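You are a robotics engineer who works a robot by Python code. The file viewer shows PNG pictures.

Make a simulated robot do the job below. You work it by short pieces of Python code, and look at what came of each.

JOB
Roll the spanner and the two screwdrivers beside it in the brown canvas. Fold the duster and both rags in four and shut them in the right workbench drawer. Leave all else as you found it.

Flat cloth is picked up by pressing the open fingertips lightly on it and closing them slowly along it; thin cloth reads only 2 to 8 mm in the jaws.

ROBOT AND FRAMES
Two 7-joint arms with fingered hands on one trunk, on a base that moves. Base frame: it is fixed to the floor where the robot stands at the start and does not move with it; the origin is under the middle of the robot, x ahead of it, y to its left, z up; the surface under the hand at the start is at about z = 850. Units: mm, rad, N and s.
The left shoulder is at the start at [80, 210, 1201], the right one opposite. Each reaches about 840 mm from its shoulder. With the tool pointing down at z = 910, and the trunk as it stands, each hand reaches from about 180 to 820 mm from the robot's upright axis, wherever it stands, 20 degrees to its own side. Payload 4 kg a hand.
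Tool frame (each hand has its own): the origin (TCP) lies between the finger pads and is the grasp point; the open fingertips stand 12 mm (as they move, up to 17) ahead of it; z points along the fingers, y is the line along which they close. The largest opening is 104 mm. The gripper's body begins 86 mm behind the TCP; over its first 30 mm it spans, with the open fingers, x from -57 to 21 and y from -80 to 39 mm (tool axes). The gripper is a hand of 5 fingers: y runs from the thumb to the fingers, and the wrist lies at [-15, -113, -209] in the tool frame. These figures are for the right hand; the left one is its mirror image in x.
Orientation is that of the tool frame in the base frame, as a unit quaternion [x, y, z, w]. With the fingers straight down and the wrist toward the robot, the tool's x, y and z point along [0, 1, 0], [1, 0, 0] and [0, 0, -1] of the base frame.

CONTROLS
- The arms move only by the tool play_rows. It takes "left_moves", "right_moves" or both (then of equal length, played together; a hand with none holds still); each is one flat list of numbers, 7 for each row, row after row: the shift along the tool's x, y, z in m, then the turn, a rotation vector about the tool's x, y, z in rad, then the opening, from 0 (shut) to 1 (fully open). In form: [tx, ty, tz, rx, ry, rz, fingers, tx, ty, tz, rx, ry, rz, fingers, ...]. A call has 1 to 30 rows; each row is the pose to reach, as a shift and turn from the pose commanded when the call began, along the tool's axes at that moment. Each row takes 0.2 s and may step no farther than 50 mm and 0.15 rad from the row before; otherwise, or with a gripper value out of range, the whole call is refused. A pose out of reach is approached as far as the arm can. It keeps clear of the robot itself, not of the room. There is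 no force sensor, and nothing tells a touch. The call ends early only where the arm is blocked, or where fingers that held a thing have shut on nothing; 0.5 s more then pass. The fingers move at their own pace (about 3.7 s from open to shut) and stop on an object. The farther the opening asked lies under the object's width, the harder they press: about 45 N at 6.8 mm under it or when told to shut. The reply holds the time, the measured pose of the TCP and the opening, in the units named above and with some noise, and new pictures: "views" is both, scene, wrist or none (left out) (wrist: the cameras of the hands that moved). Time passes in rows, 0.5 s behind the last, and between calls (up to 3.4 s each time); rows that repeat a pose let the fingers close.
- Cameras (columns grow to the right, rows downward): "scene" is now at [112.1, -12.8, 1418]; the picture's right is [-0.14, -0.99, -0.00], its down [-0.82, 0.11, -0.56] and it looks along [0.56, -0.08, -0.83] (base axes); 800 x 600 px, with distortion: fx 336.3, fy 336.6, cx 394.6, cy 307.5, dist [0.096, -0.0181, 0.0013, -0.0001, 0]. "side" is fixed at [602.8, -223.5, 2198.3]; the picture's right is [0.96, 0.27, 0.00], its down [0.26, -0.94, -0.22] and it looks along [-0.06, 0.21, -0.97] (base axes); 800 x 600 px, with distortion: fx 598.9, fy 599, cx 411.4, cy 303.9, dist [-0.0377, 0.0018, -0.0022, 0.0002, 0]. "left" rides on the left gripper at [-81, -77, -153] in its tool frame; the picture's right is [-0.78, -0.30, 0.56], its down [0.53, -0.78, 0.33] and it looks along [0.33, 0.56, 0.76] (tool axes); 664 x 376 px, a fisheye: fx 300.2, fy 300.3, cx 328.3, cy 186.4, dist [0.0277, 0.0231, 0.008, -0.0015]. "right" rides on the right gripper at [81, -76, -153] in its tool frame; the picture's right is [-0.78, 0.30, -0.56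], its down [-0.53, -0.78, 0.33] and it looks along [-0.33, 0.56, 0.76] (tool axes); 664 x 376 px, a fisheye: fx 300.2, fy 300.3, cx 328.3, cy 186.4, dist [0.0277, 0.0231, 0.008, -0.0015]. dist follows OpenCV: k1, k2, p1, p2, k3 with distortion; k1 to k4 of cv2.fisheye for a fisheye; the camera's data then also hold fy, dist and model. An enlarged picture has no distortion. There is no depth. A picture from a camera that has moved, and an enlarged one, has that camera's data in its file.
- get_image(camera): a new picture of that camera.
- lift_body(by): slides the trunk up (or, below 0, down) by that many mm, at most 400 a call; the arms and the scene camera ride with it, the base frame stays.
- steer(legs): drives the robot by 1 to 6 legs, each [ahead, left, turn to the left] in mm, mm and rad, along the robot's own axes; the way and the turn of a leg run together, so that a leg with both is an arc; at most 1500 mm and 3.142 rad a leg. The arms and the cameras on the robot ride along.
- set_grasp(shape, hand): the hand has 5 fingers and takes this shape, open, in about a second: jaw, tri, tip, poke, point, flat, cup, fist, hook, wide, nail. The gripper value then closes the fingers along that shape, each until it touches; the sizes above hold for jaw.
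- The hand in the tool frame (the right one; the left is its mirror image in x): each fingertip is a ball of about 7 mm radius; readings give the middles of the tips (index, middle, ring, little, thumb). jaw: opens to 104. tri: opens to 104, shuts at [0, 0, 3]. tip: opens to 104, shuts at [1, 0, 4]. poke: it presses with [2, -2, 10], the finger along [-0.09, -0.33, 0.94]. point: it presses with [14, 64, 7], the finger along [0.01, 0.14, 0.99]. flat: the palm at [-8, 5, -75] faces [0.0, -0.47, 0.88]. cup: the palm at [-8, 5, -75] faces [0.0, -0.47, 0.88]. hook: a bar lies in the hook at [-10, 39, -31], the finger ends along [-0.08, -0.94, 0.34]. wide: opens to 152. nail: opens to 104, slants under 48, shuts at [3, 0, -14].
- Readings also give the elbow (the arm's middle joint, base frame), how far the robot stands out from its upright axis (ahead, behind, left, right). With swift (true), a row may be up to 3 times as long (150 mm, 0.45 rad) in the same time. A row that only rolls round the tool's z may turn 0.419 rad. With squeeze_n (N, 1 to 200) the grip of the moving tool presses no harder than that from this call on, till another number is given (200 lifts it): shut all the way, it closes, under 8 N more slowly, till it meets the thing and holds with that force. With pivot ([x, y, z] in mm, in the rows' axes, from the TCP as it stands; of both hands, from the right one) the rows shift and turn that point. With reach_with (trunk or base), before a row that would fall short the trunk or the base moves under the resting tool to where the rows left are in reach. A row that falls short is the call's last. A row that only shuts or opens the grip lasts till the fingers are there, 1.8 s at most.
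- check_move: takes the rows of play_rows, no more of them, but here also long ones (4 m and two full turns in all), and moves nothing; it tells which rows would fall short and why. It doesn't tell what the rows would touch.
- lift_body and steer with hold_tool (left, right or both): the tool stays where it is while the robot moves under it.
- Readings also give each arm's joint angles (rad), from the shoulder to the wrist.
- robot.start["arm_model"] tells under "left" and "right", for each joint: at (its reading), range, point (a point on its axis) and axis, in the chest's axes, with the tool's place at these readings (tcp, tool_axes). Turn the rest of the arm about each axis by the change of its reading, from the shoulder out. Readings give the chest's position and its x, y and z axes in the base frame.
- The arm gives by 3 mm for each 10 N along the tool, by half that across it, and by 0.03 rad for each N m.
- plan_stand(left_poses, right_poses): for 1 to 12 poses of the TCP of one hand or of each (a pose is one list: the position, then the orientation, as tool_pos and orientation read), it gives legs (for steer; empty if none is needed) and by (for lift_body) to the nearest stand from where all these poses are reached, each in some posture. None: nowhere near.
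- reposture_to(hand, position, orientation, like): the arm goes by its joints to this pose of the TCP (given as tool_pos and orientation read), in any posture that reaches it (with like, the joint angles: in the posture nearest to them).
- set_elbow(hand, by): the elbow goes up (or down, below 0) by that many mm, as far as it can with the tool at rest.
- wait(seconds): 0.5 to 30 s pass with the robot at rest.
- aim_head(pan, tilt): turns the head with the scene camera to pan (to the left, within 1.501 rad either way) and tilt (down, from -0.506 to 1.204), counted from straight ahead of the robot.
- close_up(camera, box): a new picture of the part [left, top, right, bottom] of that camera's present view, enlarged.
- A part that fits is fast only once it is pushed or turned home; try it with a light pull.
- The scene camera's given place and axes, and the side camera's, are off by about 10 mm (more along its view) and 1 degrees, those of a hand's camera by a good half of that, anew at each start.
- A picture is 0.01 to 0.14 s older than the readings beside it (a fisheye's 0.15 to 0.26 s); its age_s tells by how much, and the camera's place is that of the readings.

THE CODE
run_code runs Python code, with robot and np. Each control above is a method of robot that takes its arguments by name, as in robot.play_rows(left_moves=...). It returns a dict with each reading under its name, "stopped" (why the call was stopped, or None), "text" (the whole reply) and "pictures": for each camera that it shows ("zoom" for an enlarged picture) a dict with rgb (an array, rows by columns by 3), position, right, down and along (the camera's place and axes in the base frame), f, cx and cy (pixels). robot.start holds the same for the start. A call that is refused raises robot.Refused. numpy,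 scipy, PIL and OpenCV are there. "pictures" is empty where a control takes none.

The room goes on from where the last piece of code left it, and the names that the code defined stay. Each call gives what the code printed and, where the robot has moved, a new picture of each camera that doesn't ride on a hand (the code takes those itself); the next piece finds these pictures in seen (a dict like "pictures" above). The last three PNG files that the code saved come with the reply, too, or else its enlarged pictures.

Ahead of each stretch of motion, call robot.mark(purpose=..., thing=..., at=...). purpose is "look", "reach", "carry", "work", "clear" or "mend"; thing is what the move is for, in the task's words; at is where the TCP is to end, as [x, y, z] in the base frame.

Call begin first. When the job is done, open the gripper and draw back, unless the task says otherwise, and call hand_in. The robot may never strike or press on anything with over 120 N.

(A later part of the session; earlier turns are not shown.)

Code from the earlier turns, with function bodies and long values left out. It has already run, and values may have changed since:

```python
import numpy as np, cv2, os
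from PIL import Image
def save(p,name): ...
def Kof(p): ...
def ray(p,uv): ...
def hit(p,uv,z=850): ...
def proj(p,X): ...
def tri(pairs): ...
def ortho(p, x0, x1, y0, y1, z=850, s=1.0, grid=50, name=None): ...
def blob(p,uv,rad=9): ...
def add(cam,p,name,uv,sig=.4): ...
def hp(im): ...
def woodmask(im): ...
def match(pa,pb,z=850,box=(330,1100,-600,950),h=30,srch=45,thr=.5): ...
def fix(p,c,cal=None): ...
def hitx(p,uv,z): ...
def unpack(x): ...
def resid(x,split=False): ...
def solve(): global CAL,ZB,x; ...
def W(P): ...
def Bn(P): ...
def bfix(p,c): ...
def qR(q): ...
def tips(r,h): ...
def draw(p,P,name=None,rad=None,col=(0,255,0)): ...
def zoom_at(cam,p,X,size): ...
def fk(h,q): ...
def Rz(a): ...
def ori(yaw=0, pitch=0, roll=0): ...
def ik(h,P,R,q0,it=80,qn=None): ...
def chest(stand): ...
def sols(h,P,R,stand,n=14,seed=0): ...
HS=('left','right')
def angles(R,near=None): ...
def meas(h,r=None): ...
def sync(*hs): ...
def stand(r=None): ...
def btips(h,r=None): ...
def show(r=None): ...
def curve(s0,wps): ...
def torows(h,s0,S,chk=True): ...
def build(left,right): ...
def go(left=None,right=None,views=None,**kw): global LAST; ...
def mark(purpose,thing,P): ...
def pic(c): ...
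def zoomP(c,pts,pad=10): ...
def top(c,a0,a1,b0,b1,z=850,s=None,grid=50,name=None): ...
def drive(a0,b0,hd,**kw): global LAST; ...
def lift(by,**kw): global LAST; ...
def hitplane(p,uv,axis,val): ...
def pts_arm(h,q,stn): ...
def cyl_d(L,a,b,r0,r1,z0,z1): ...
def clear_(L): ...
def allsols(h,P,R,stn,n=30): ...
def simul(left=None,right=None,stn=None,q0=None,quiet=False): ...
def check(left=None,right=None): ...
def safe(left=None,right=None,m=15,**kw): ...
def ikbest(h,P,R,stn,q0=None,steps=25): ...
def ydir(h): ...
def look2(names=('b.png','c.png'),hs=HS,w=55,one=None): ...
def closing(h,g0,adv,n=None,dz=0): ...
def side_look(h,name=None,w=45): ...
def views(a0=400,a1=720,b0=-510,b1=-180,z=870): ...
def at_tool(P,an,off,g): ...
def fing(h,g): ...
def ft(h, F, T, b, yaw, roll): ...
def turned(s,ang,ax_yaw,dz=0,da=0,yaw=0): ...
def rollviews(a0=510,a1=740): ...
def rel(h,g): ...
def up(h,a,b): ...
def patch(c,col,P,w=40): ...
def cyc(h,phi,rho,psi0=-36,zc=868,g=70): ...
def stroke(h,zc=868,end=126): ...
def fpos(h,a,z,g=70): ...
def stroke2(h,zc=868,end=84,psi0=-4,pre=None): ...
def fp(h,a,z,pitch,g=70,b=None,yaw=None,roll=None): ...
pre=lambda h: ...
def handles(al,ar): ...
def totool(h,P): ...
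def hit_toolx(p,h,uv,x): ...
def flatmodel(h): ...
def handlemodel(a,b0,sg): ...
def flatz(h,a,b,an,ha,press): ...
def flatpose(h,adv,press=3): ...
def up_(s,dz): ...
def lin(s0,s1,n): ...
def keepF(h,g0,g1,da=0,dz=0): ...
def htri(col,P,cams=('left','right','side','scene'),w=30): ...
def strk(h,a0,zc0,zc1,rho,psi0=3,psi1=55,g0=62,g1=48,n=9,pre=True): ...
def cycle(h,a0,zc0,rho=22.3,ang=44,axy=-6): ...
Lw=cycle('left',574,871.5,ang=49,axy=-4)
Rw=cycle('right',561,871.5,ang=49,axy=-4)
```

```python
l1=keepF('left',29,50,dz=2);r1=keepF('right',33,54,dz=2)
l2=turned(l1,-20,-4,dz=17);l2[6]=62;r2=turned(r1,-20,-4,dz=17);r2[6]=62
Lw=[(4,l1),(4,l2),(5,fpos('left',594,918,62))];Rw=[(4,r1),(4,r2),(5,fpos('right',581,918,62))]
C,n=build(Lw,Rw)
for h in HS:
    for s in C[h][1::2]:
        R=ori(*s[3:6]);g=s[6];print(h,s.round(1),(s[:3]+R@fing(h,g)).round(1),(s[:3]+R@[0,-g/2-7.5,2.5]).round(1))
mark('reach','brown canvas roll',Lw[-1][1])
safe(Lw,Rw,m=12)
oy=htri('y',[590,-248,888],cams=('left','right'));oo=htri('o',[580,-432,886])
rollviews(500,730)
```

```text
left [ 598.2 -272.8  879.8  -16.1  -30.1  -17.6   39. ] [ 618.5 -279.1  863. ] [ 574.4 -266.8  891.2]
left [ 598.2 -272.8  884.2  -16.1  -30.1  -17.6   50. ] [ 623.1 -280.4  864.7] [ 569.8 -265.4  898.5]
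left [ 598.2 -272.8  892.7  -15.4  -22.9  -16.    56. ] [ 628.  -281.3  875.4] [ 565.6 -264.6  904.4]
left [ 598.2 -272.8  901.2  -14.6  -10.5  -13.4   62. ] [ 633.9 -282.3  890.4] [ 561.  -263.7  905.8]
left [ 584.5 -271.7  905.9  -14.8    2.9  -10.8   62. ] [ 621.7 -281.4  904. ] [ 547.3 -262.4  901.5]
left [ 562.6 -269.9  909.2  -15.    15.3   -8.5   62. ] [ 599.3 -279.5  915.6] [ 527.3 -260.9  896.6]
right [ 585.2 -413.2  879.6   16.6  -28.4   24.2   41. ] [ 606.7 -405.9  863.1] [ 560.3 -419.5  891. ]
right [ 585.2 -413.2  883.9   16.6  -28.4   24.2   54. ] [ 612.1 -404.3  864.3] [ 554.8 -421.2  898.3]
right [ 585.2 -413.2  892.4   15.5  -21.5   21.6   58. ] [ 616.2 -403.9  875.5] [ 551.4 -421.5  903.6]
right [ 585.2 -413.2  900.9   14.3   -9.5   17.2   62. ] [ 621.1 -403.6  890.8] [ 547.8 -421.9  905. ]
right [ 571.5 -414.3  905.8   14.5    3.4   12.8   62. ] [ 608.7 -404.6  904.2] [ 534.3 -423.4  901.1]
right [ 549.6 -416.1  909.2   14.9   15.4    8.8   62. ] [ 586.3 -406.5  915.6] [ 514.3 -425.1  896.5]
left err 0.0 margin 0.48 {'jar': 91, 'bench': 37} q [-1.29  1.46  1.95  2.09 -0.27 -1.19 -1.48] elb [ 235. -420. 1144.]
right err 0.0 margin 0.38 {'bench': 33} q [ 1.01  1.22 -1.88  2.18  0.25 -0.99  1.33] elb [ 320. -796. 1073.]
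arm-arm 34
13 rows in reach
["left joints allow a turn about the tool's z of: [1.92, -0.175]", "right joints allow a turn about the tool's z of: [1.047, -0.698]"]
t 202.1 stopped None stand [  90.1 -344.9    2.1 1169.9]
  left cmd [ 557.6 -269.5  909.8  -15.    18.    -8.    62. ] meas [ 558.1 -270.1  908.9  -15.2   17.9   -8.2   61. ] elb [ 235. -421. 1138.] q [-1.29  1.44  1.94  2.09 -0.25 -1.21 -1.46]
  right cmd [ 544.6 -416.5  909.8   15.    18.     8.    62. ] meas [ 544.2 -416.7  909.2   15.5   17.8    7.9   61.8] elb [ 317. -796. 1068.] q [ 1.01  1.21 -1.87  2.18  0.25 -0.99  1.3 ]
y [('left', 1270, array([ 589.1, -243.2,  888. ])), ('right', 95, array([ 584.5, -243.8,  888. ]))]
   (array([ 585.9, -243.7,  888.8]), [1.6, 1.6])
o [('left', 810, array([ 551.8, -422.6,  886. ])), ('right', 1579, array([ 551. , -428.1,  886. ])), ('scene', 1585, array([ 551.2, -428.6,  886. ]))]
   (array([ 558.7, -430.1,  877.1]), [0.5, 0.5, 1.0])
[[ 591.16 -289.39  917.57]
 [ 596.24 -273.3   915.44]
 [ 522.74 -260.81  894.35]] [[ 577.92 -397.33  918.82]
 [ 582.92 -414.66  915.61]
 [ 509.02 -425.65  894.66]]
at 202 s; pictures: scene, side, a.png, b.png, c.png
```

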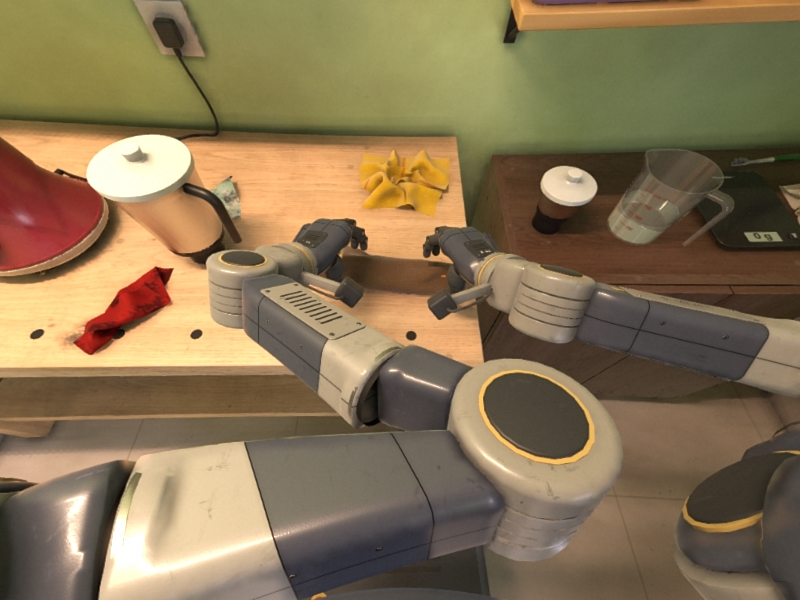

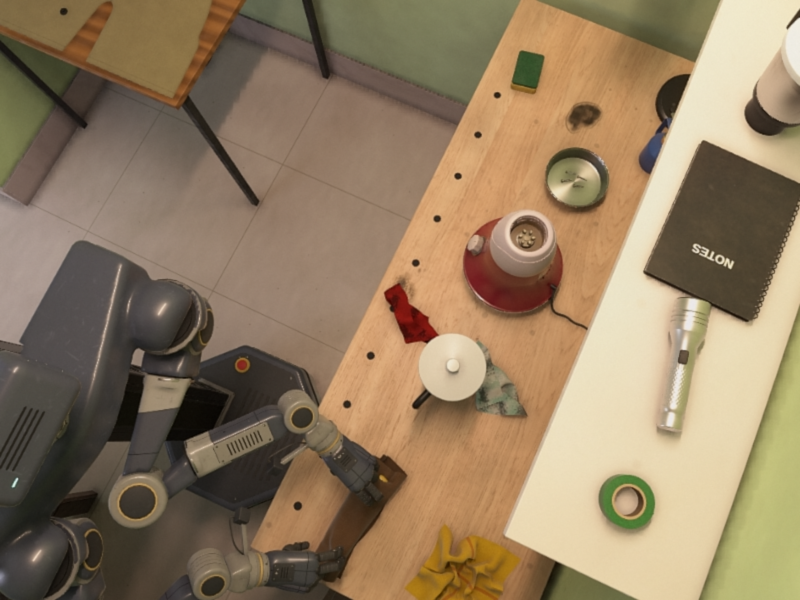

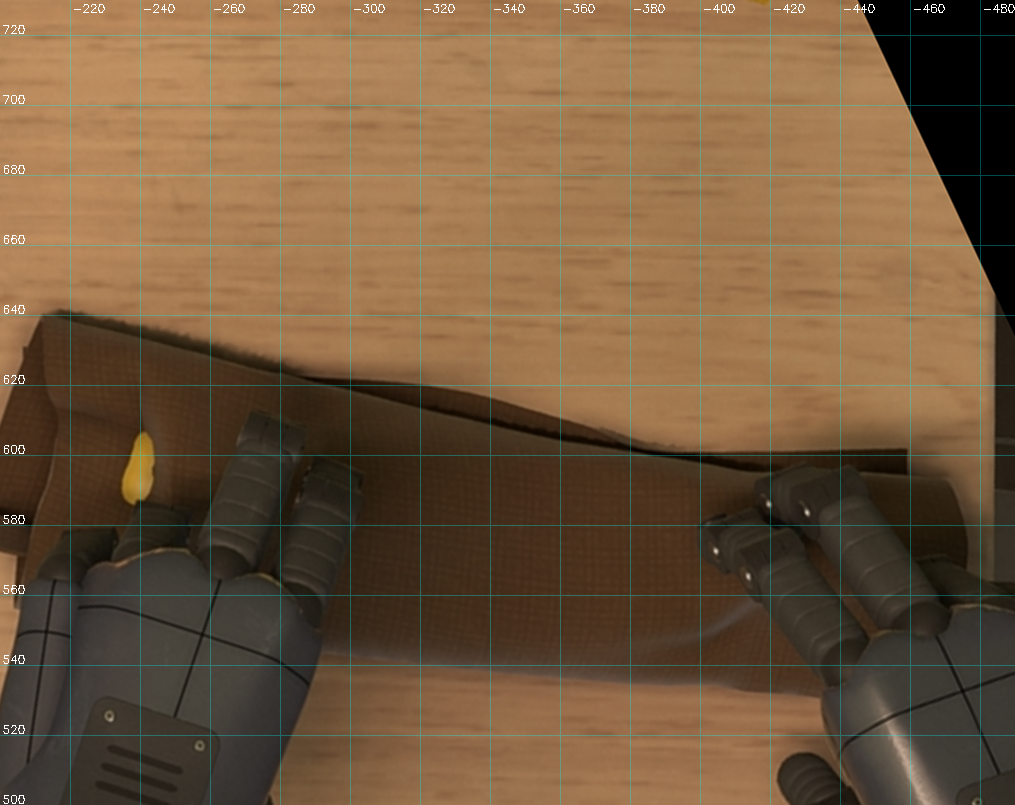

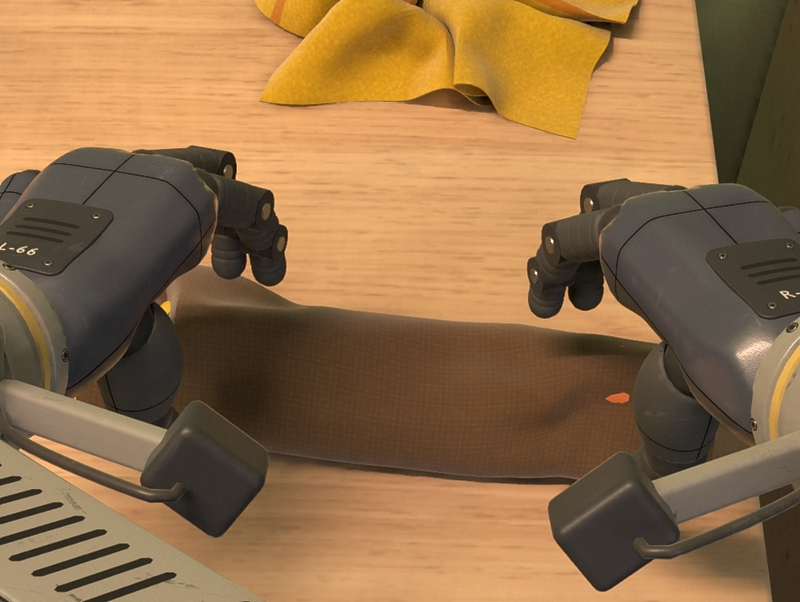

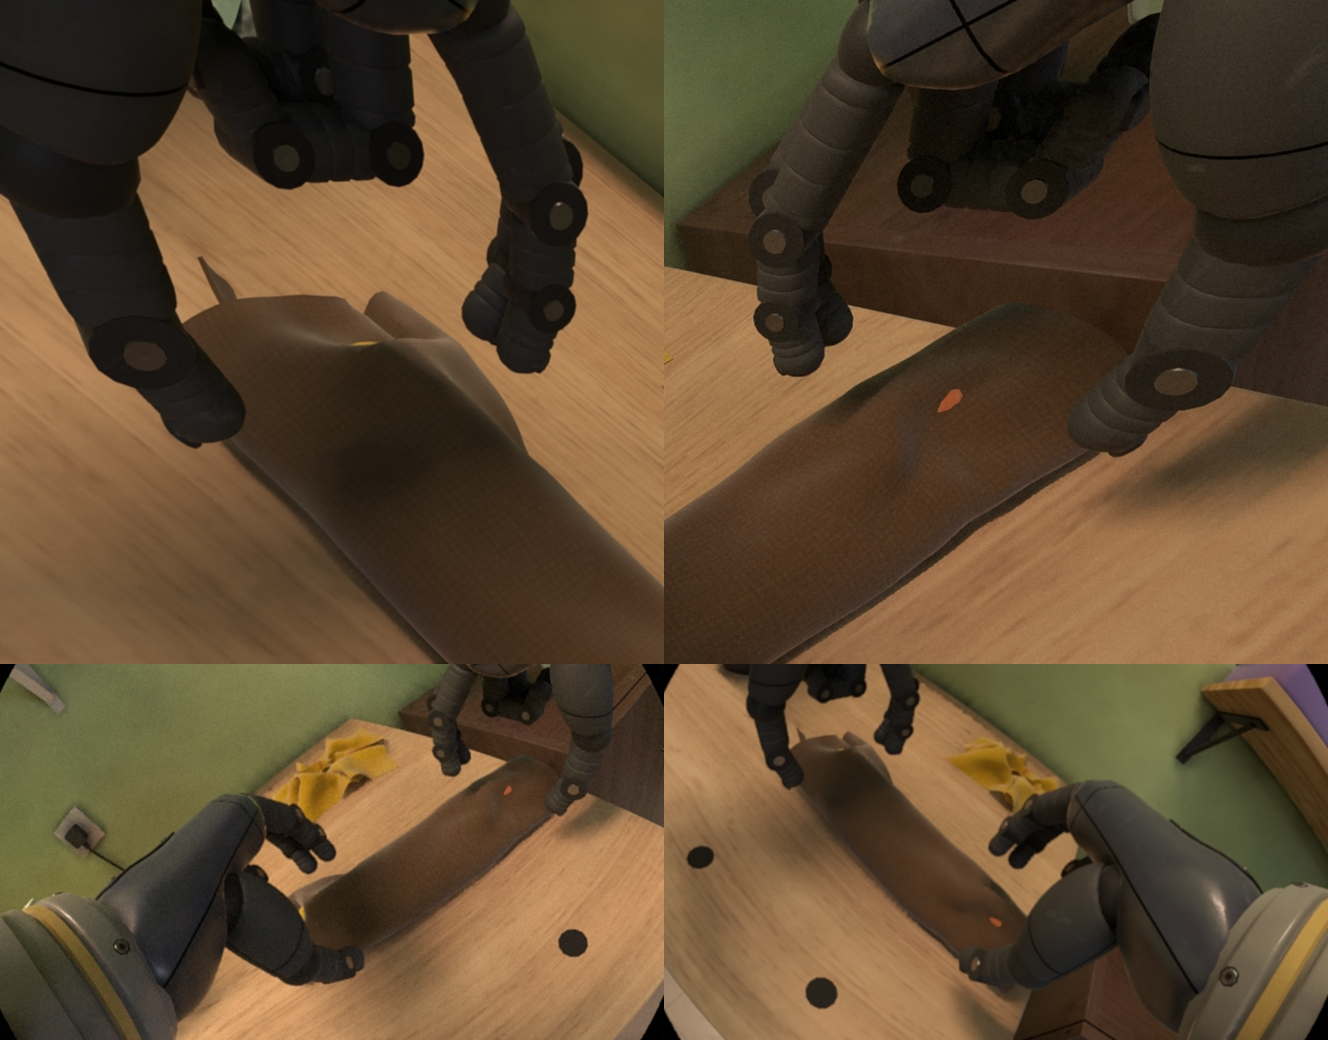

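```python
def cycle2(h,ac,zc,a_end,db,ang=42):
    def P(ps,rho,g,da=0): 
        p=np.radians(ps);return fpos(h,ac+da+rho*np.sin(p),zc+rho*np.cos(p),g)
    W_=[(2,P(25,33,62)),(2,P(30,22.5,62)),(3,P(50,22.5,58,8)),(3,P(64,23,46,10))]
    s=P(72,24,35,10);W_+=[(2,s)];s2=list(s);s2[6]=28;W_+=[(2,s2)]
    e=turned(s2,ang*.6,-6,dz=3,da=-12,yaw=1);W_+=[(5,e)]
    e=turned(s2,ang,-6,dz=3,yaw=6);e[0]=a_end;e[1]+=db;W_+=[(8,e)]
    return W_
Lw=cycle2('left',591,871.5,478,12);Rw=cycle2('right',575,871,478,12)
C,n=build(Lw,Rw)
for h in HS:
    for s in C[h][::2]:
        R=ori(*s[3:6]);g=max(s[6],35);print(h,s.round(1),(s[:3]+R@fing(h,g)).round(1),(s[:3]+R@[0,-g/2-7.5,2.5]).round(1))
simul(Lw,Rw);check(Lw,Rw)
```

```text
left [ 563.7 -269.5  902.1  -15.    18.    -8.    62. ] [ 600.2 -279.   910.3] [ 529.  -260.6  887.9]
left [ 567.2 -269.5  887.   -15.    18.    -8.    62. ] [ 603.6 -279.   895.2] [ 532.5 -260.6  872.8]
left [ 569.  -269.6  880.9  -15.    18.    -8.    60.7] [ 604.8 -278.9  888.8] [ 534.9 -260.8  866.8]
left [ 581.7 -270.   878.4  -15.    18.    -8.    58. ] [ 616.2 -279.   886. ] [ 548.8 -261.6  864.8]
left [ 589.1 -270.9  876.6  -15.    18.    -8.    50. ] [ 620.  -278.9  882.9] [ 559.9 -263.4  864.2]
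left [ 597.1 -272.3  875.3  -15.    18.    -8.    40.5] [ 623.7 -279.1  880.1] [ 572.3 -266.   864.3]
left [ 599.8 -272.8  874.9  -15.    18.    -8.    31.5] [ 623.8 -279.   878.9] [ 577.5 -267.2  864.9]
left [ 599.2 -272.8  875.2  -14.9   15.9   -8.4   28. ] [ 623.3 -279.   878.3] [ 576.5 -267.2  866. ]
left [ 594.8 -272.8  876.9  -14.4    4.   -10.2   28. ] [ 619.1 -278.9  874.8] [ 570.7 -267.1  872.7]
left [ 587.8 -272.8  877.9  -13.7   -7.   -11.4   28. ] [ 611.3 -278.5  871.1] [ 563.3 -267.4  878.5]
left [ 567.1 -271.   877.9  -12.6  -13.   -11.2   28. ] [ 589.8 -276.1  868.6] [ 542.7 -266.1  881.2]
left [ 531.1 -267.1  877.9  -11.1  -18.2  -10.8   28. ] [ 553.  -271.3  866.5] [ 506.9 -262.8  883.4]
left [ 496.  -263.   877.9   -9.8  -22.1  -10.4   28. ] [ 517.2 -266.5  865. ] [ 472.2 -259.3  885.1]
left [ 478.  -260.8  877.9   -9.1  -23.9  -10.2   28. ] [ 498.8 -264.1  864.3] [ 454.4 -257.5  885.8]
right [ 549.1 -416.5  901.9   15.    18.     8.    62. ] [ 585.5 -407.   910. ] [ 514.3 -425.4  887.6]
right [ 551.2 -416.5  886.5   15.    18.     8.    62. ] [ 587.6 -407.   894.7] [ 516.5 -425.4  872.3]
right [ 553.  -416.4  880.4   15.    18.     8.    60.7] [ 588.8 -407.1  888.3] [ 518.9 -425.2  866.3]
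right [ 565.7 -416.   877.9   15.    18.     8.    58. ] [ 600.2 -407.   885.5] [ 532.8 -424.4  864.3]
right [ 573.1 -415.1  876.1   15.    18.     8.    50. ] [ 604.  -407.1  882.4] [ 543.9 -422.6  863.7]
right [ 581.1 -413.7  874.8   15.    18.     8.    40.5] [ 607.7 -406.9  879.6] [ 556.3 -420.   863.8]
right [ 583.8 -413.2  874.4   15.    18.     8.    31.5] [ 607.8 -407.   878.4] [ 561.5 -418.8  864.4]
right [ 583.2 -413.2  874.7   15.    16.     8.7   28. ] [ 607.3 -406.9  877.9] [ 560.5 -418.8  865.5]
right [ 578.8 -413.2  876.4   15.     4.7   12.9   28. ] [ 602.9 -406.6  874.5] [ 554.8 -419.   871.9]
right [ 571.8 -413.2  877.4   15.    -5.5   17.2   28. ] [ 595.2 -406.5  871.2] [ 547.4 -418.9  877.5]
right [ 553.6 -411.4  877.4   15.9  -10.6   20.3   28. ] [ 576.2 -404.3  869.1] [ 529.3 -417.4  879.7]
right [ 522.9 -407.4  877.4   18.   -15.    23.3   28. ] [ 544.5 -399.5  867.3] [ 499.  -414.1  881.7]
right [ 493.2 -403.3  877.4   20.2  -18.2   25.7   28. ] [ 513.9 -394.7  866.1] [ 469.9 -410.7  883.1]
right [ 478.  -401.2  877.4   21.3  -19.7   26.8   28. ] [ 498.2 -392.2  865.5] [ 455.  -408.9  883.8]
left err 0.0 margin 0.51 {'jar': 98, 'bench': 47} q [-1.2   1.62  1.84  1.88 -1.25 -1.27 -0.87] elb [ 262. -413. 1190.]
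right err 0.0 margin 0.41 {'bench': 35} q [ 0.9   1.44 -1.82  1.92  1.43 -0.88  0.91] elb [ 354. -789. 1136.]
arm-arm 40
27 rows in reach
at 202 s; pictures: scene, side
```

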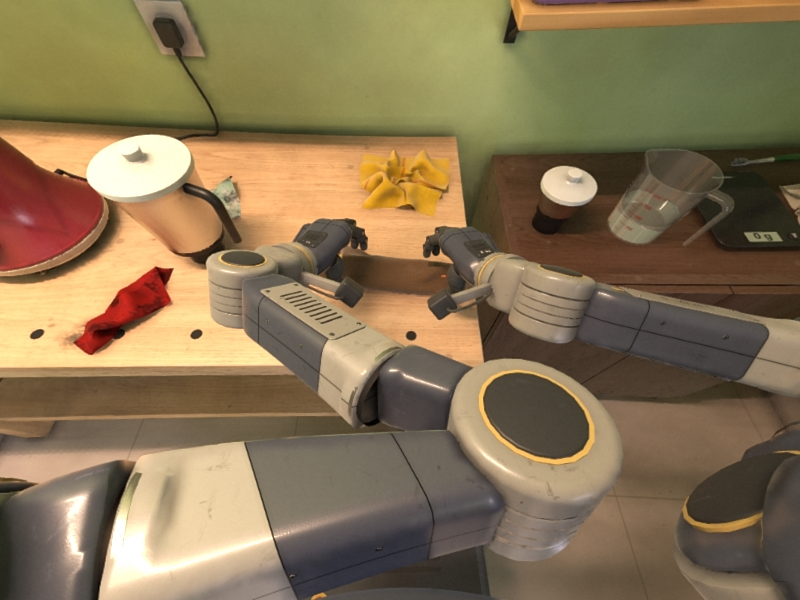

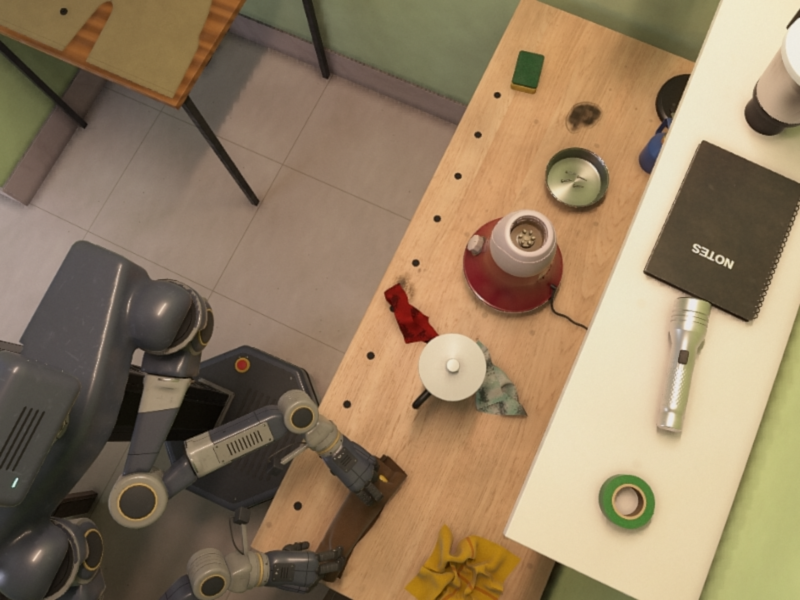

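```python
mark('work','brown canvas roll',Lw[-1][1])
safe(Lw,Rw,m=12,squeeze_n=10)
rollviews(400,630)
```

```text
left err 0.0 margin 0.51 {'jar': 98, 'bench': 47} q [-1.2   1.62  1.84  1.88 -1.25 -1.27 -0.87] elb [ 262. -413. 1190.]
right err 0.0 margin 0.41 {'bench': 35} q [ 0.9   1.44 -1.82  1.92  1.43 -0.88  0.91] elb [ 354. -789. 1136.]
arm-arm 40
27 rows in reach
["left joints allow a turn about the tool's z of: [2.443, 0.0]", "right joints allow a turn about the tool's z of: [2.793, -3.316]"]
t 208.3 stopped None stand [  89.5 -345.     2.1 1170.5]
  left cmd [ 478.  -260.8  877.9   -9.1  -23.9  -10.2   28. ] meas [ 480.8 -261.3  880.8   -9.3  -23.3  -10.1   28.1] elb [ 262. -413. 1188.] q [-1.2   1.61  1.83  1.9  -1.23 -1.28 -0.88]
  right cmd [ 478.  -401.2  877.4   21.3  -19.7   26.8   28. ] meas [ 481.9 -400.6  883.    21.2  -18.7   27.3   28.9] elb [ 351. -791. 1132.] q [ 0.9   1.43 -1.79  1.92  1.42 -0.9   0.92]
[[ 495.33 -272.29  871.89]
 [ 499.18 -255.37  868.06]
 [ 459.39 -258.23  886.66]] [[ 498.4  -384.14  877.18]
 [ 499.47 -400.51  871.04]
 [ 460.65 -407.95  886.87]]
at 208 s; pictures: scene, side, a.png, b.png, c.png
```

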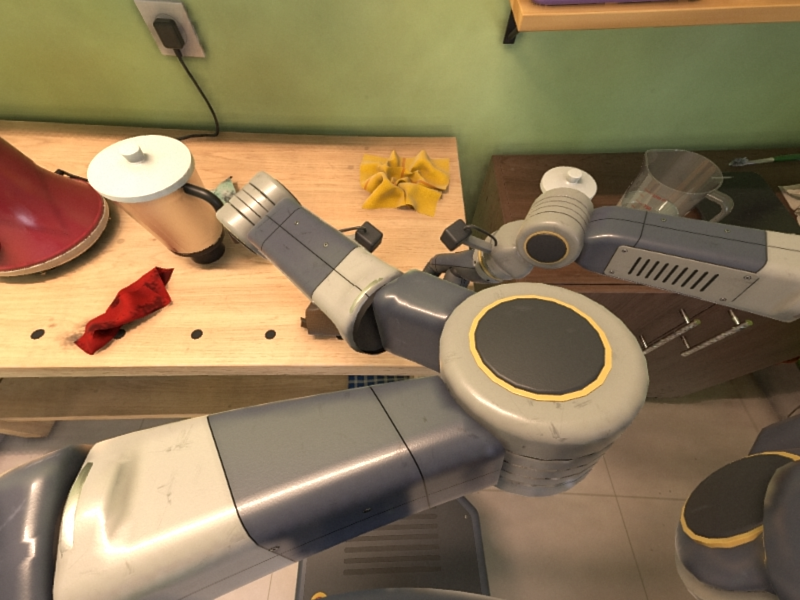

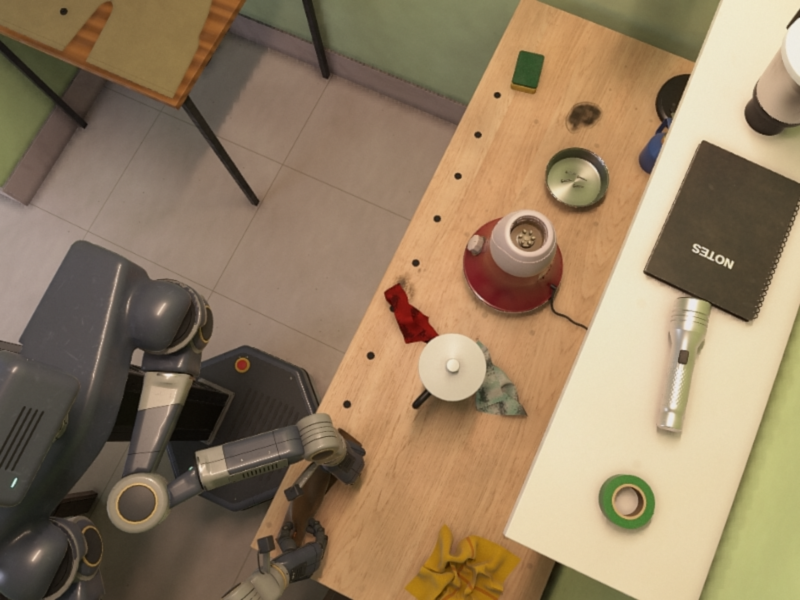

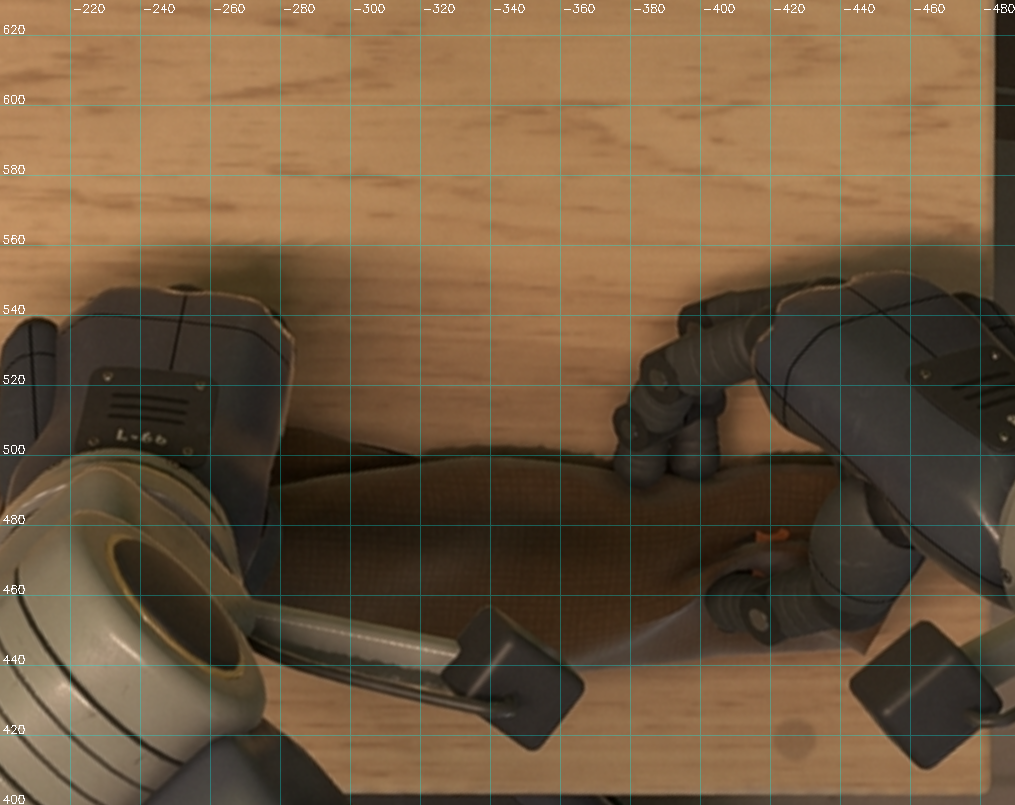

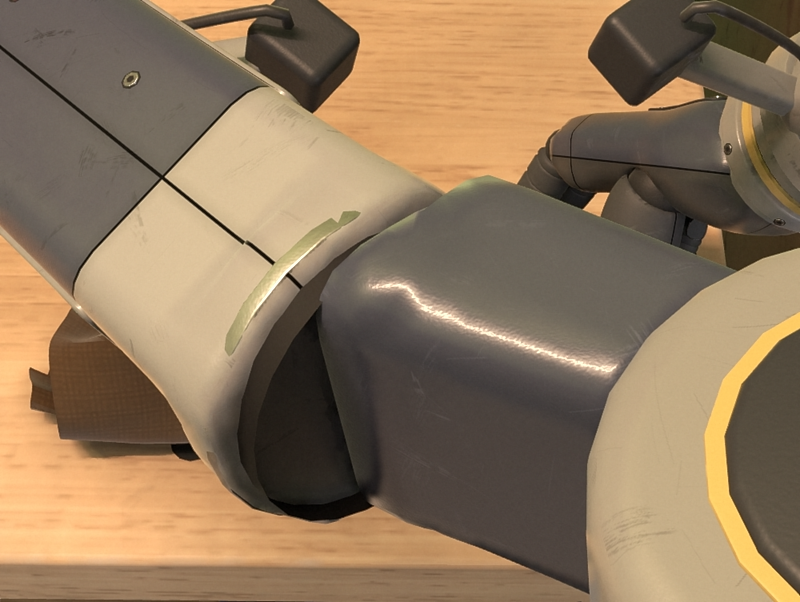

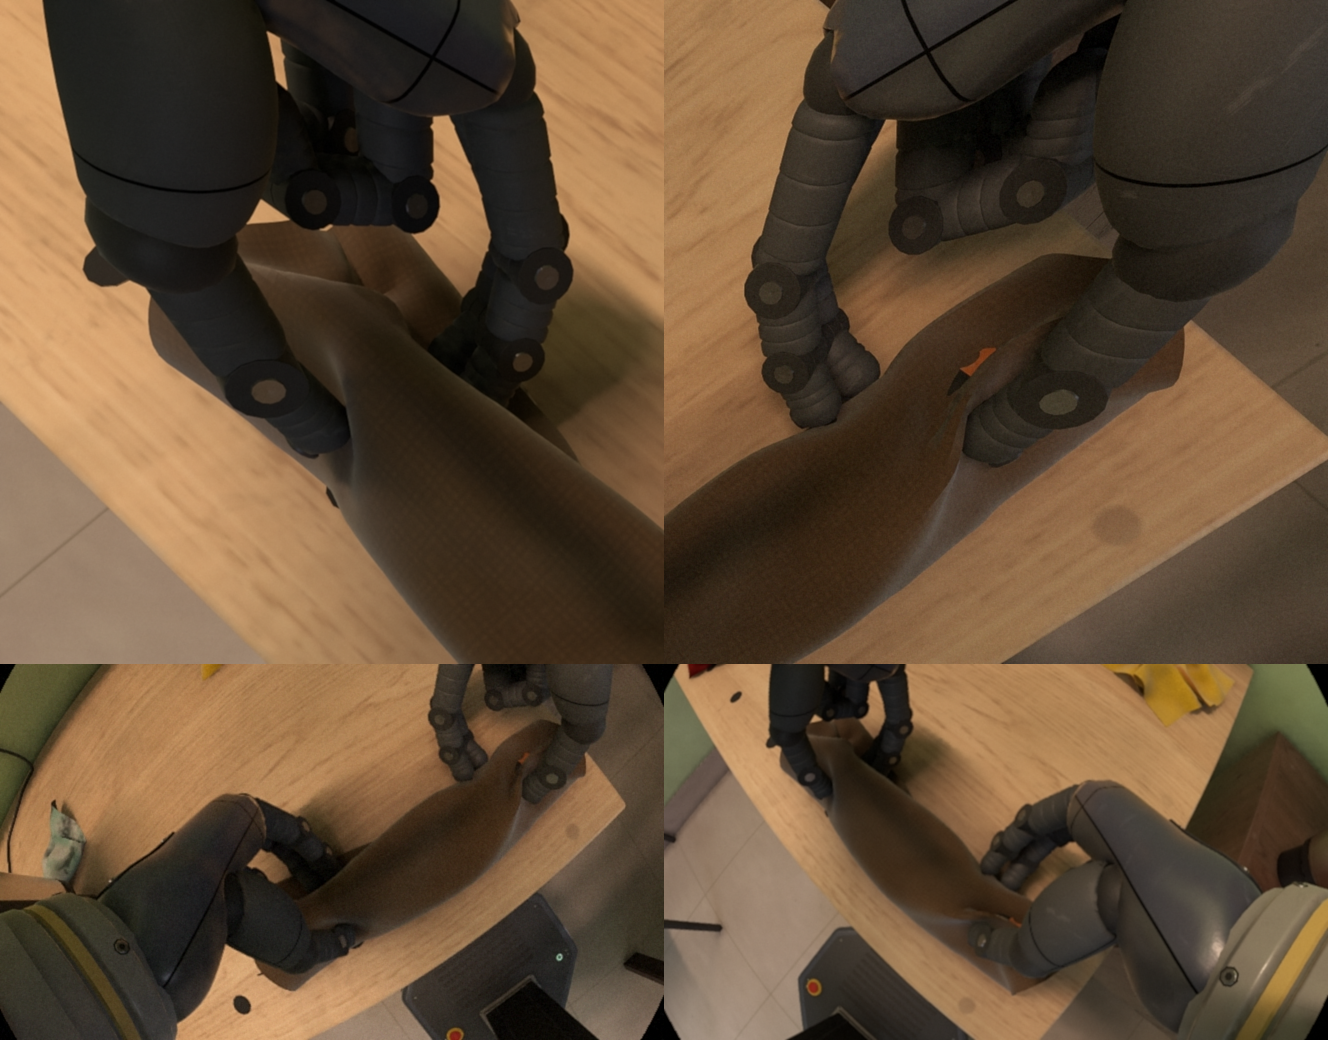

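```python
l1=keepF('left',28,50,dz=4);r1=keepF('right',29,51,dz=6)
l2=turned(l1,-8,0,dz=24,da=4);l2[6]=62;r2=turned(r1,-8,0,dz=24,da=4);r2[6]=62
Lw=[(4,l1),(3,l2),(6,[600,-245,985,-10,4,-6,62])];Rw=[(4,r1),(3,r2),(6,[600,-425,985,14,4,6,62])]
mark('clear','brown canvas roll',Lw[-1][1])
safe(Lw,Rw,m=12)
top('side',400,630,-490,-150,z=875,s=3,grid=20,name='a.png')
za=zoomP('left',[[a,b,k] for a in(430,530) for b in(-480,-200) for k in(850,890)],2)
zb=zoomP('right',[[a,b,k] for a in(430,530) for b in(-420,-170) for k in(850,890)],2)
Image.fromarray(np.vstack([np.hstack([pic('left')['rgb'],pic('right')['rgb']])])).save('b.png')
zz=zoomP('scene',[[a,b,k] for a in(400,560) for b in(-490,-150) for k in(850,900)],2);save(zz,'c.png')
```

```text
left err 0.0 margin 0.47 {'jar': 97, 'bench': 48} q [-1.14  1.7   1.62  1.86 -1.01 -1.17 -1.06] elb [ 276. -405. 1210.]
right err 0.0 margin 0.46 {'bench': 36} q [ 0.8   1.7  -1.62  1.9   1.11 -1.    1.11] elb [ 376. -770. 1212.]
arm-arm 35
13 rows in reach
["left joints allow a turn about the tool's z of: [2.618, -3.316]", "right joints allow a turn about the tool's z of: [2.443, -3.491]"]
t 212.5 stopped None stand [  90.6 -344.8    2.1 1170.3]
  left cmd [ 600. -245.  985.  -10.    4.   -6.   62.] meas [ 599.9 -245.6  983.8  -10.     4.    -6.2   60.5] elb [ 276. -408. 1171.] q [-1.14  1.58  1.53  1.88 -0.93 -1.28 -1.  ]
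  right cmd [ 600. -425.  985.   14.    4.    6.   62.] meas [ 600.  -424.2  984.7   14.5    4.1    6.    61.6] elb [ 375. -770. 1214.] q [ 0.79  1.71 -1.62  1.91  1.11 -0.99  1.12]
at 212 s; pictures: scene, side, a.png, b.png, c.png
```

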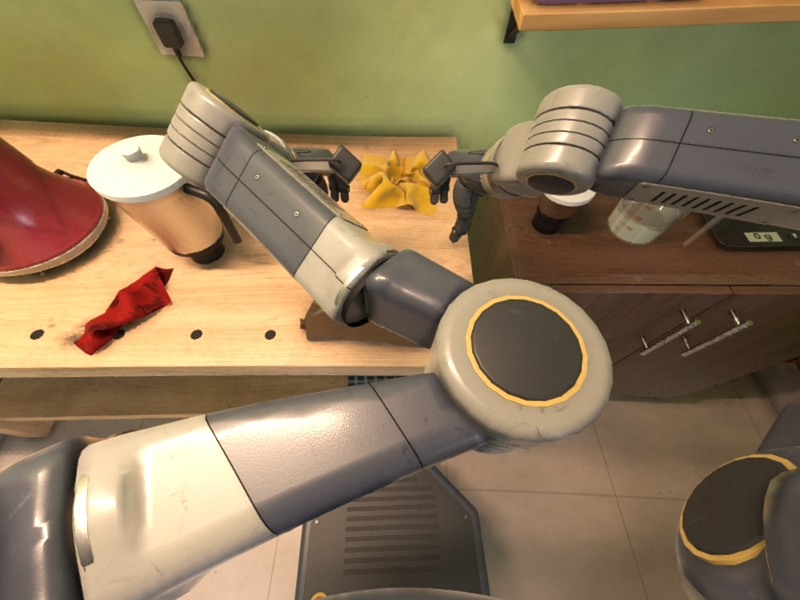

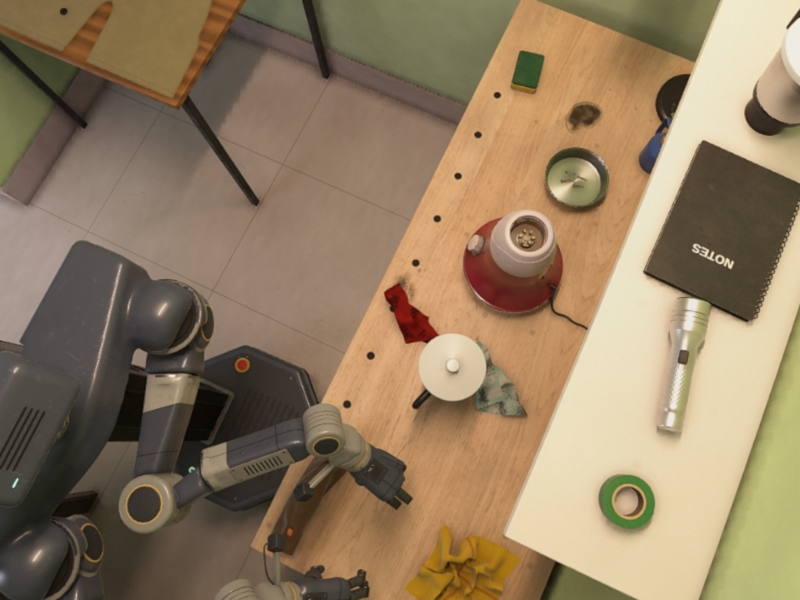

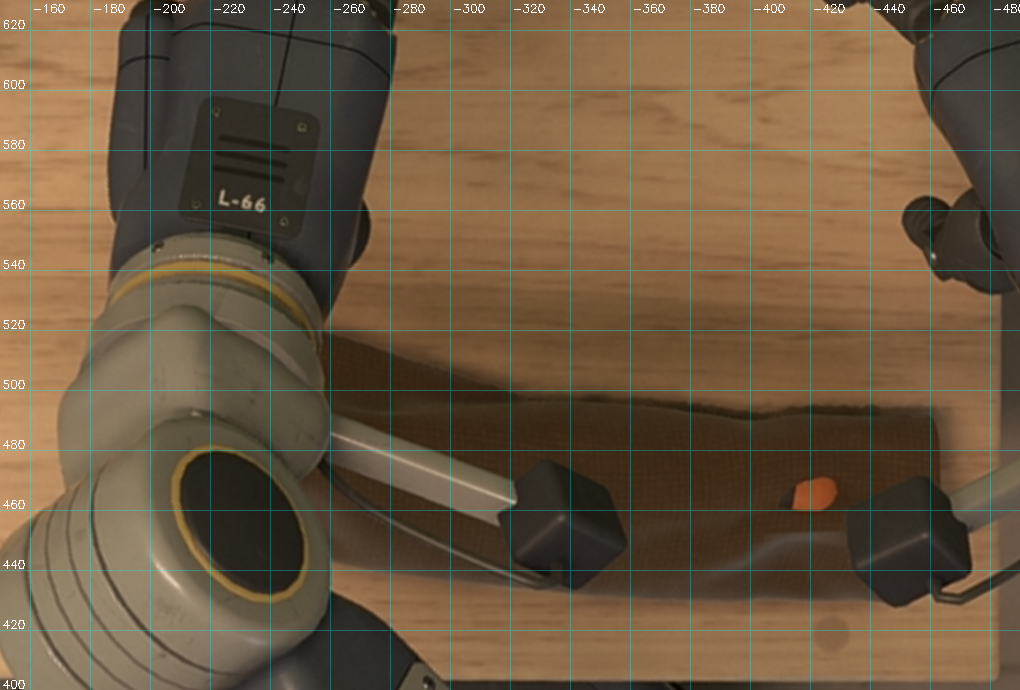

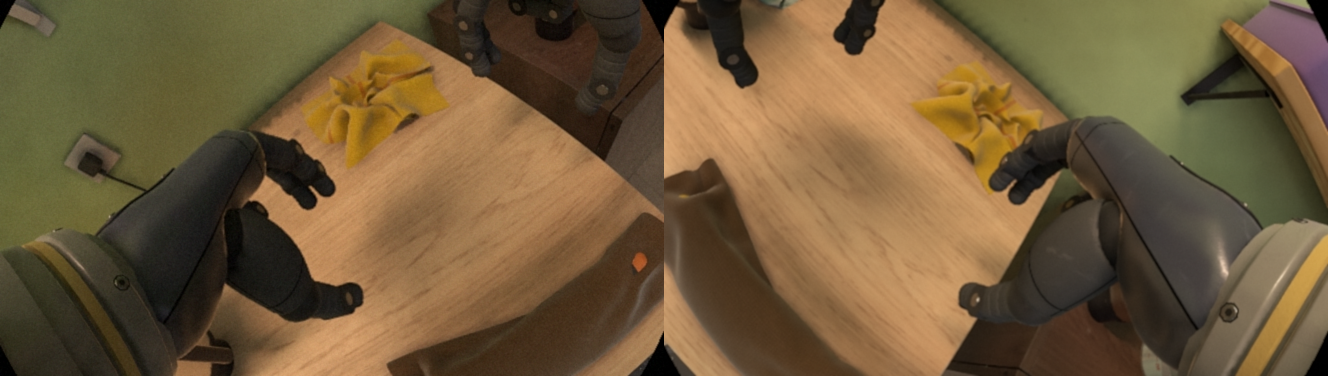

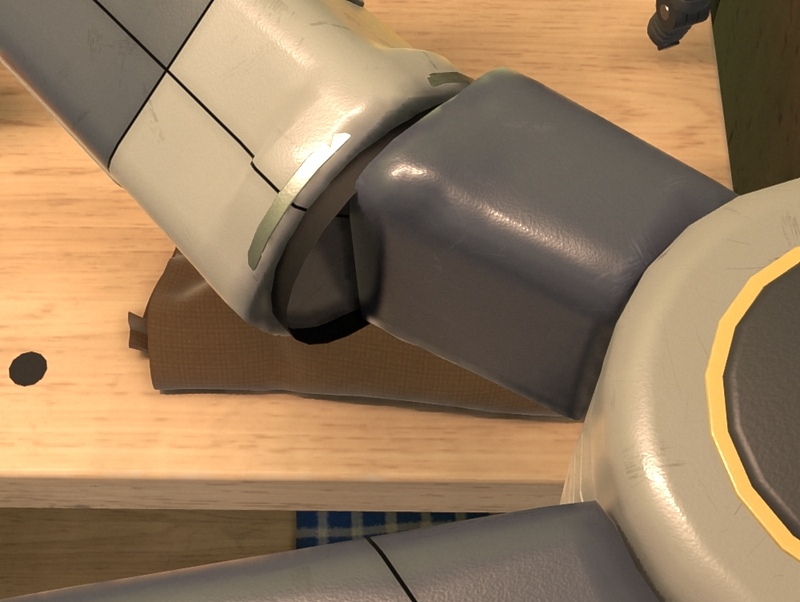

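```python
pS=top('side',690,960,-490,-220,z=853,s=3.4,grid=20,name='a.png')
box=[[a,b,k] for a in(720,930) for b in(-460,-250) for k in(850,890)]
zz=zoomP('scene',box,2);save(zz,'b.png')
za=zoomP('left',box,2);zb=zoomP('right',box,2)
Image.fromarray(np.hstack([za['rgb'],zb['rgb']])).save('c.png')
```

```text
at 212 s; pictures: a.png, b.png, c.png
```

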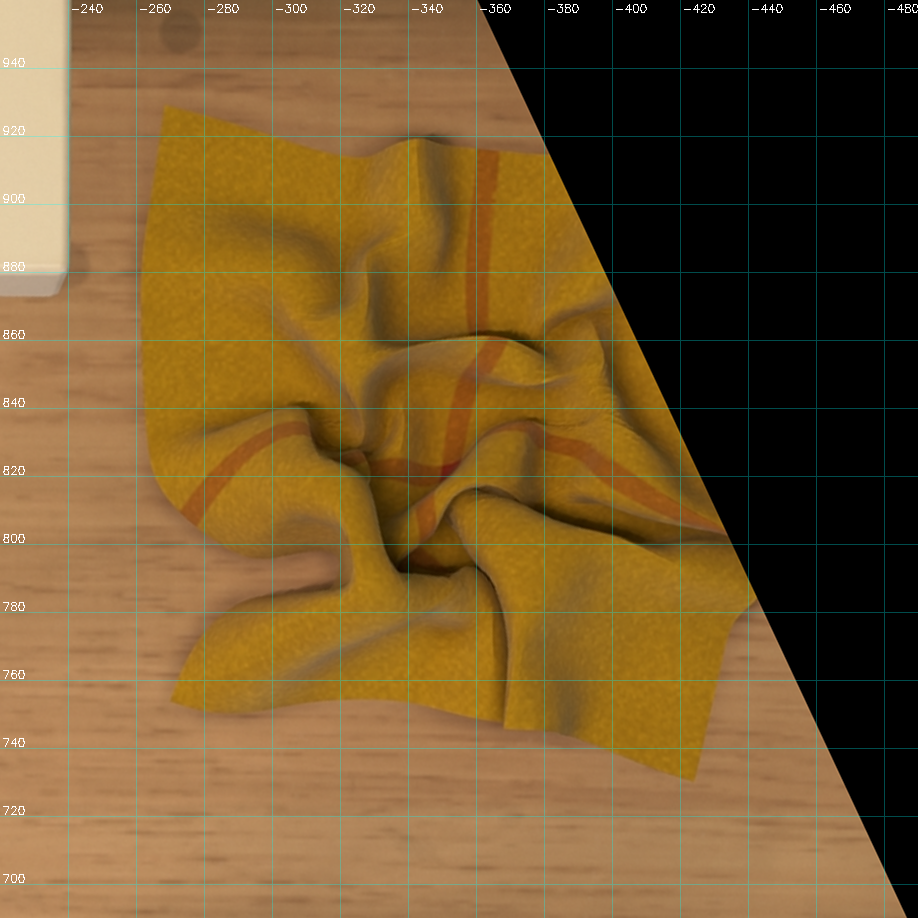

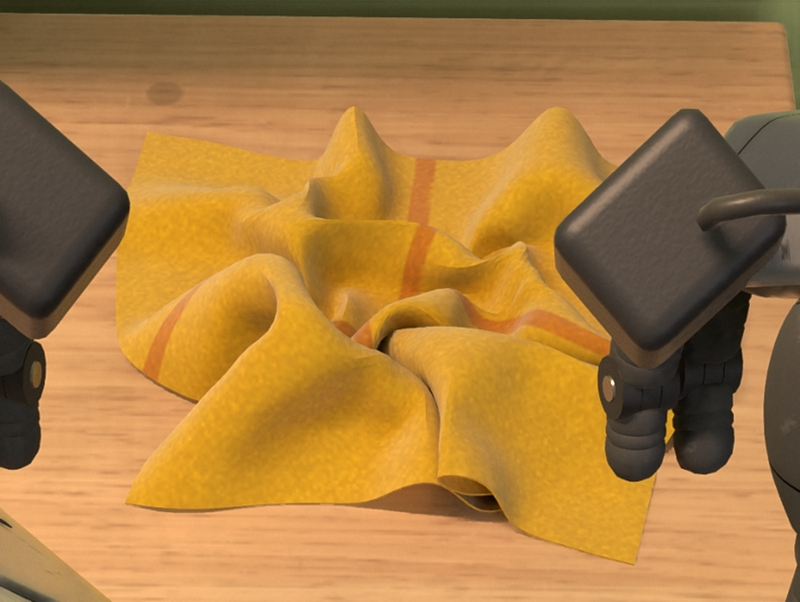

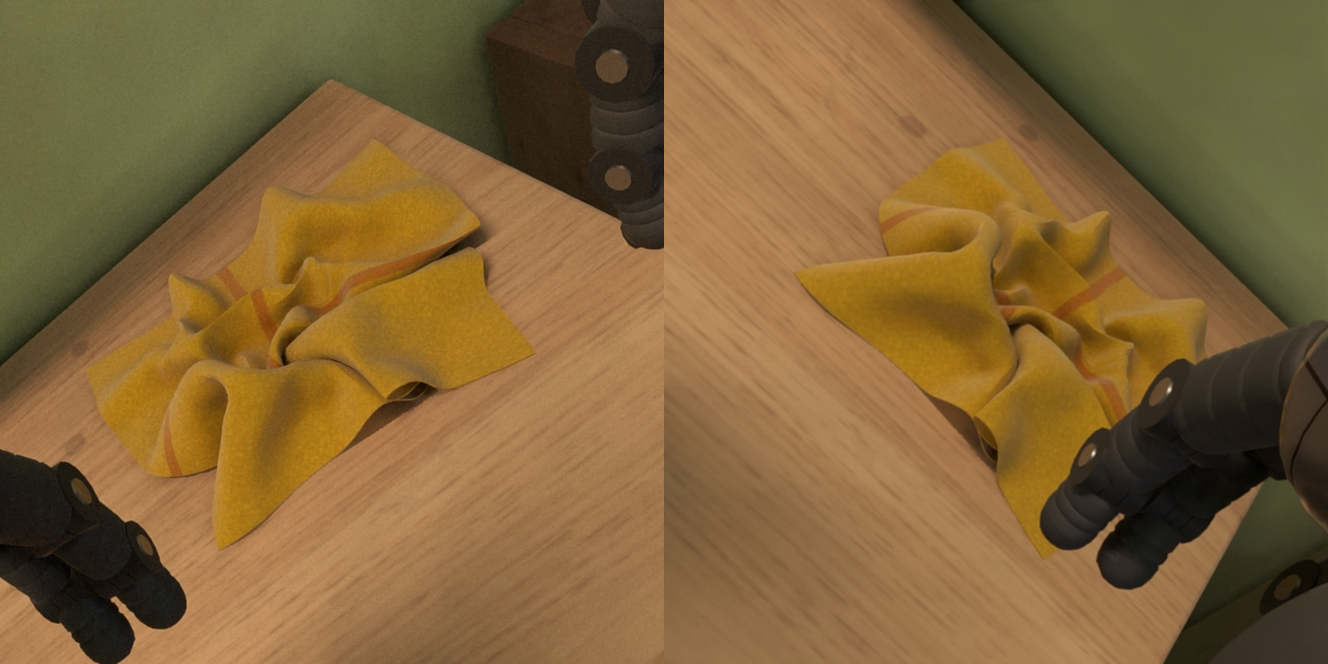

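```python
print('L',tri([(zz,(125,503)),(za,(221,549)),(zb,(130,271))]))
print('R',tri([(zz,(634,564)),(za,(535,354)),(zb,(378,558))]))
print('ridge',tri([(zz,(275,258)),(za,(212,365)),(zb,(332,222))]))
st=stand()
for P,an in(([760,-280,930],(-40,2,0)),([700,-225,1115],(-30,2,0)),([720,-225,870],(-30,-25,0))):
    for x in sols('left',P,ori(*an),st,n=16)[:16:2]:
        L=pts_arm('left',x[1],st);print(x[0],x[1],x[2],{k:int(v) for k,v in clear_(L).items() if v<120})
    print()
```

```text
L (array([ 749.3, -271.6,  854.2]), [0.8, 0.9, 1.6])
R (array([ 730.5, -424.8,  848.6]), [0.7, 1.1, 1.2])
ridge (array([ 793.4, -318.5,  906. ]), [1.5, 3.7, 3.1])
0.74 [-0.6   1.42  1.41  0.91 -0.75 -1.26 -1.11] [ 400. -306. 1121.] {}
0.7 [ 0.01  1.07 -0.37  0.91  0.62 -1.31 -0.42] [ 415. -112. 1011.] {'jar': 49, 'bench': 105}
0.68 [-0.57  1.31  1.18  0.91 -0.55 -1.33 -1.02] [ 399. -293. 1086.] {'jar': 114}
0.65 [-0.55  1.27  1.07  0.91 -0.46 -1.35 -0.98] [ 399. -285. 1071.] {'jar': 113}
0.64 [-0.53  1.24  1.01  0.91 -0.41 -1.37 -0.95] [ 399. -279. 1063.] {'jar': 107, 'bench': 119}
0.62 [-0.5   1.19  0.88  0.91 -0.3  -1.39 -0.89] [ 399. -266. 1049.] {'jar': 105, 'bench': 117}
0.49 [-0.58  1.67  1.94  0.91 -1.22 -1.05 -1.26] [ 406. -299. 1208.] {}
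0.44 [-0.55  1.73  2.07  0.91 -1.34 -0.99 -1.29] [ 409. -290. 1227.] {}

0.41 [-0.7   1.76  1.27  1.23 -1.05 -1.58 -1.02] [ 381. -328. 1221.] {}
0.39 [-0.69  1.72  1.21  1.23 -0.99 -1.61 -0.99] [ 385. -326. 1208.] {}
0.32 [-0.65  1.63  1.08  1.23 -0.85 -1.69 -0.94] [ 395. -318. 1180.] {}
0.27 [ 0.19  1.35 -0.47  1.23  0.76 -1.73 -0.05] [ 440.  -57. 1086.] {'jar': 90}
0.26 [-0.61  1.57  0.97  1.23 -0.73 -1.74 -0.88] [ 403. -307. 1158.] {}
0.2 [-0.55  1.49  0.83  1.23 -0.58 -1.8  -0.8 ] [ 413. -290. 1133.] {}
0.12 [-0.38  1.36  0.5   1.23 -0.21 -1.89 -0.6 ] [ 430. -237. 1090.] {}
0.09 [-0.73  2.07  1.72  1.23 -1.49 -1.27 -1.11] [ 349. -312. 1318.] {}

0.55 [-0.45  1.38  1.32  0.58 -1.13 -1.38 -0.68] [ 421. -267. 1108.] {'jar': 116, 'bench': 46}
0.55 [-0.46  1.4   1.41  0.58 -1.21 -1.36 -0.69] [ 422. -270. 1118.] {'jar': 118, 'bench': 42}
0.55 [-0.45  1.37  1.28  0.58 -1.09 -1.39 -0.68] [ 421. -266. 1104.] {'jar': 117, 'bench': 47}
0.55 [-0.42  1.29  1.    0.58 -0.83 -1.46 -0.63] [ 420. -252. 1079.] {'jar': 108, 'bench': 42}
0.54 [-0.41  1.29  0.97  0.58 -0.8  -1.47 -0.63] [ 420. -250. 1076.] {'jar': 106, 'bench': 46}
0.54 [-0.41  1.28  0.96  0.58 -0.78 -1.47 -0.62] [ 420. -249. 1075.] {'jar': 105, 'bench': 42}
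0.51 [-0.43  1.59  2.06  0.58 -1.86 -1.17 -0.7 ] [ 431. -261. 1187.] {'bench': 43}
0.47 [-0.32  1.2   0.53  0.58 -0.39 -1.53 -0.52] [ 421. -216. 1047.] {'jar': 89, 'bench': 43}
at 212 s; pictures: none, as the robot has not moved
```

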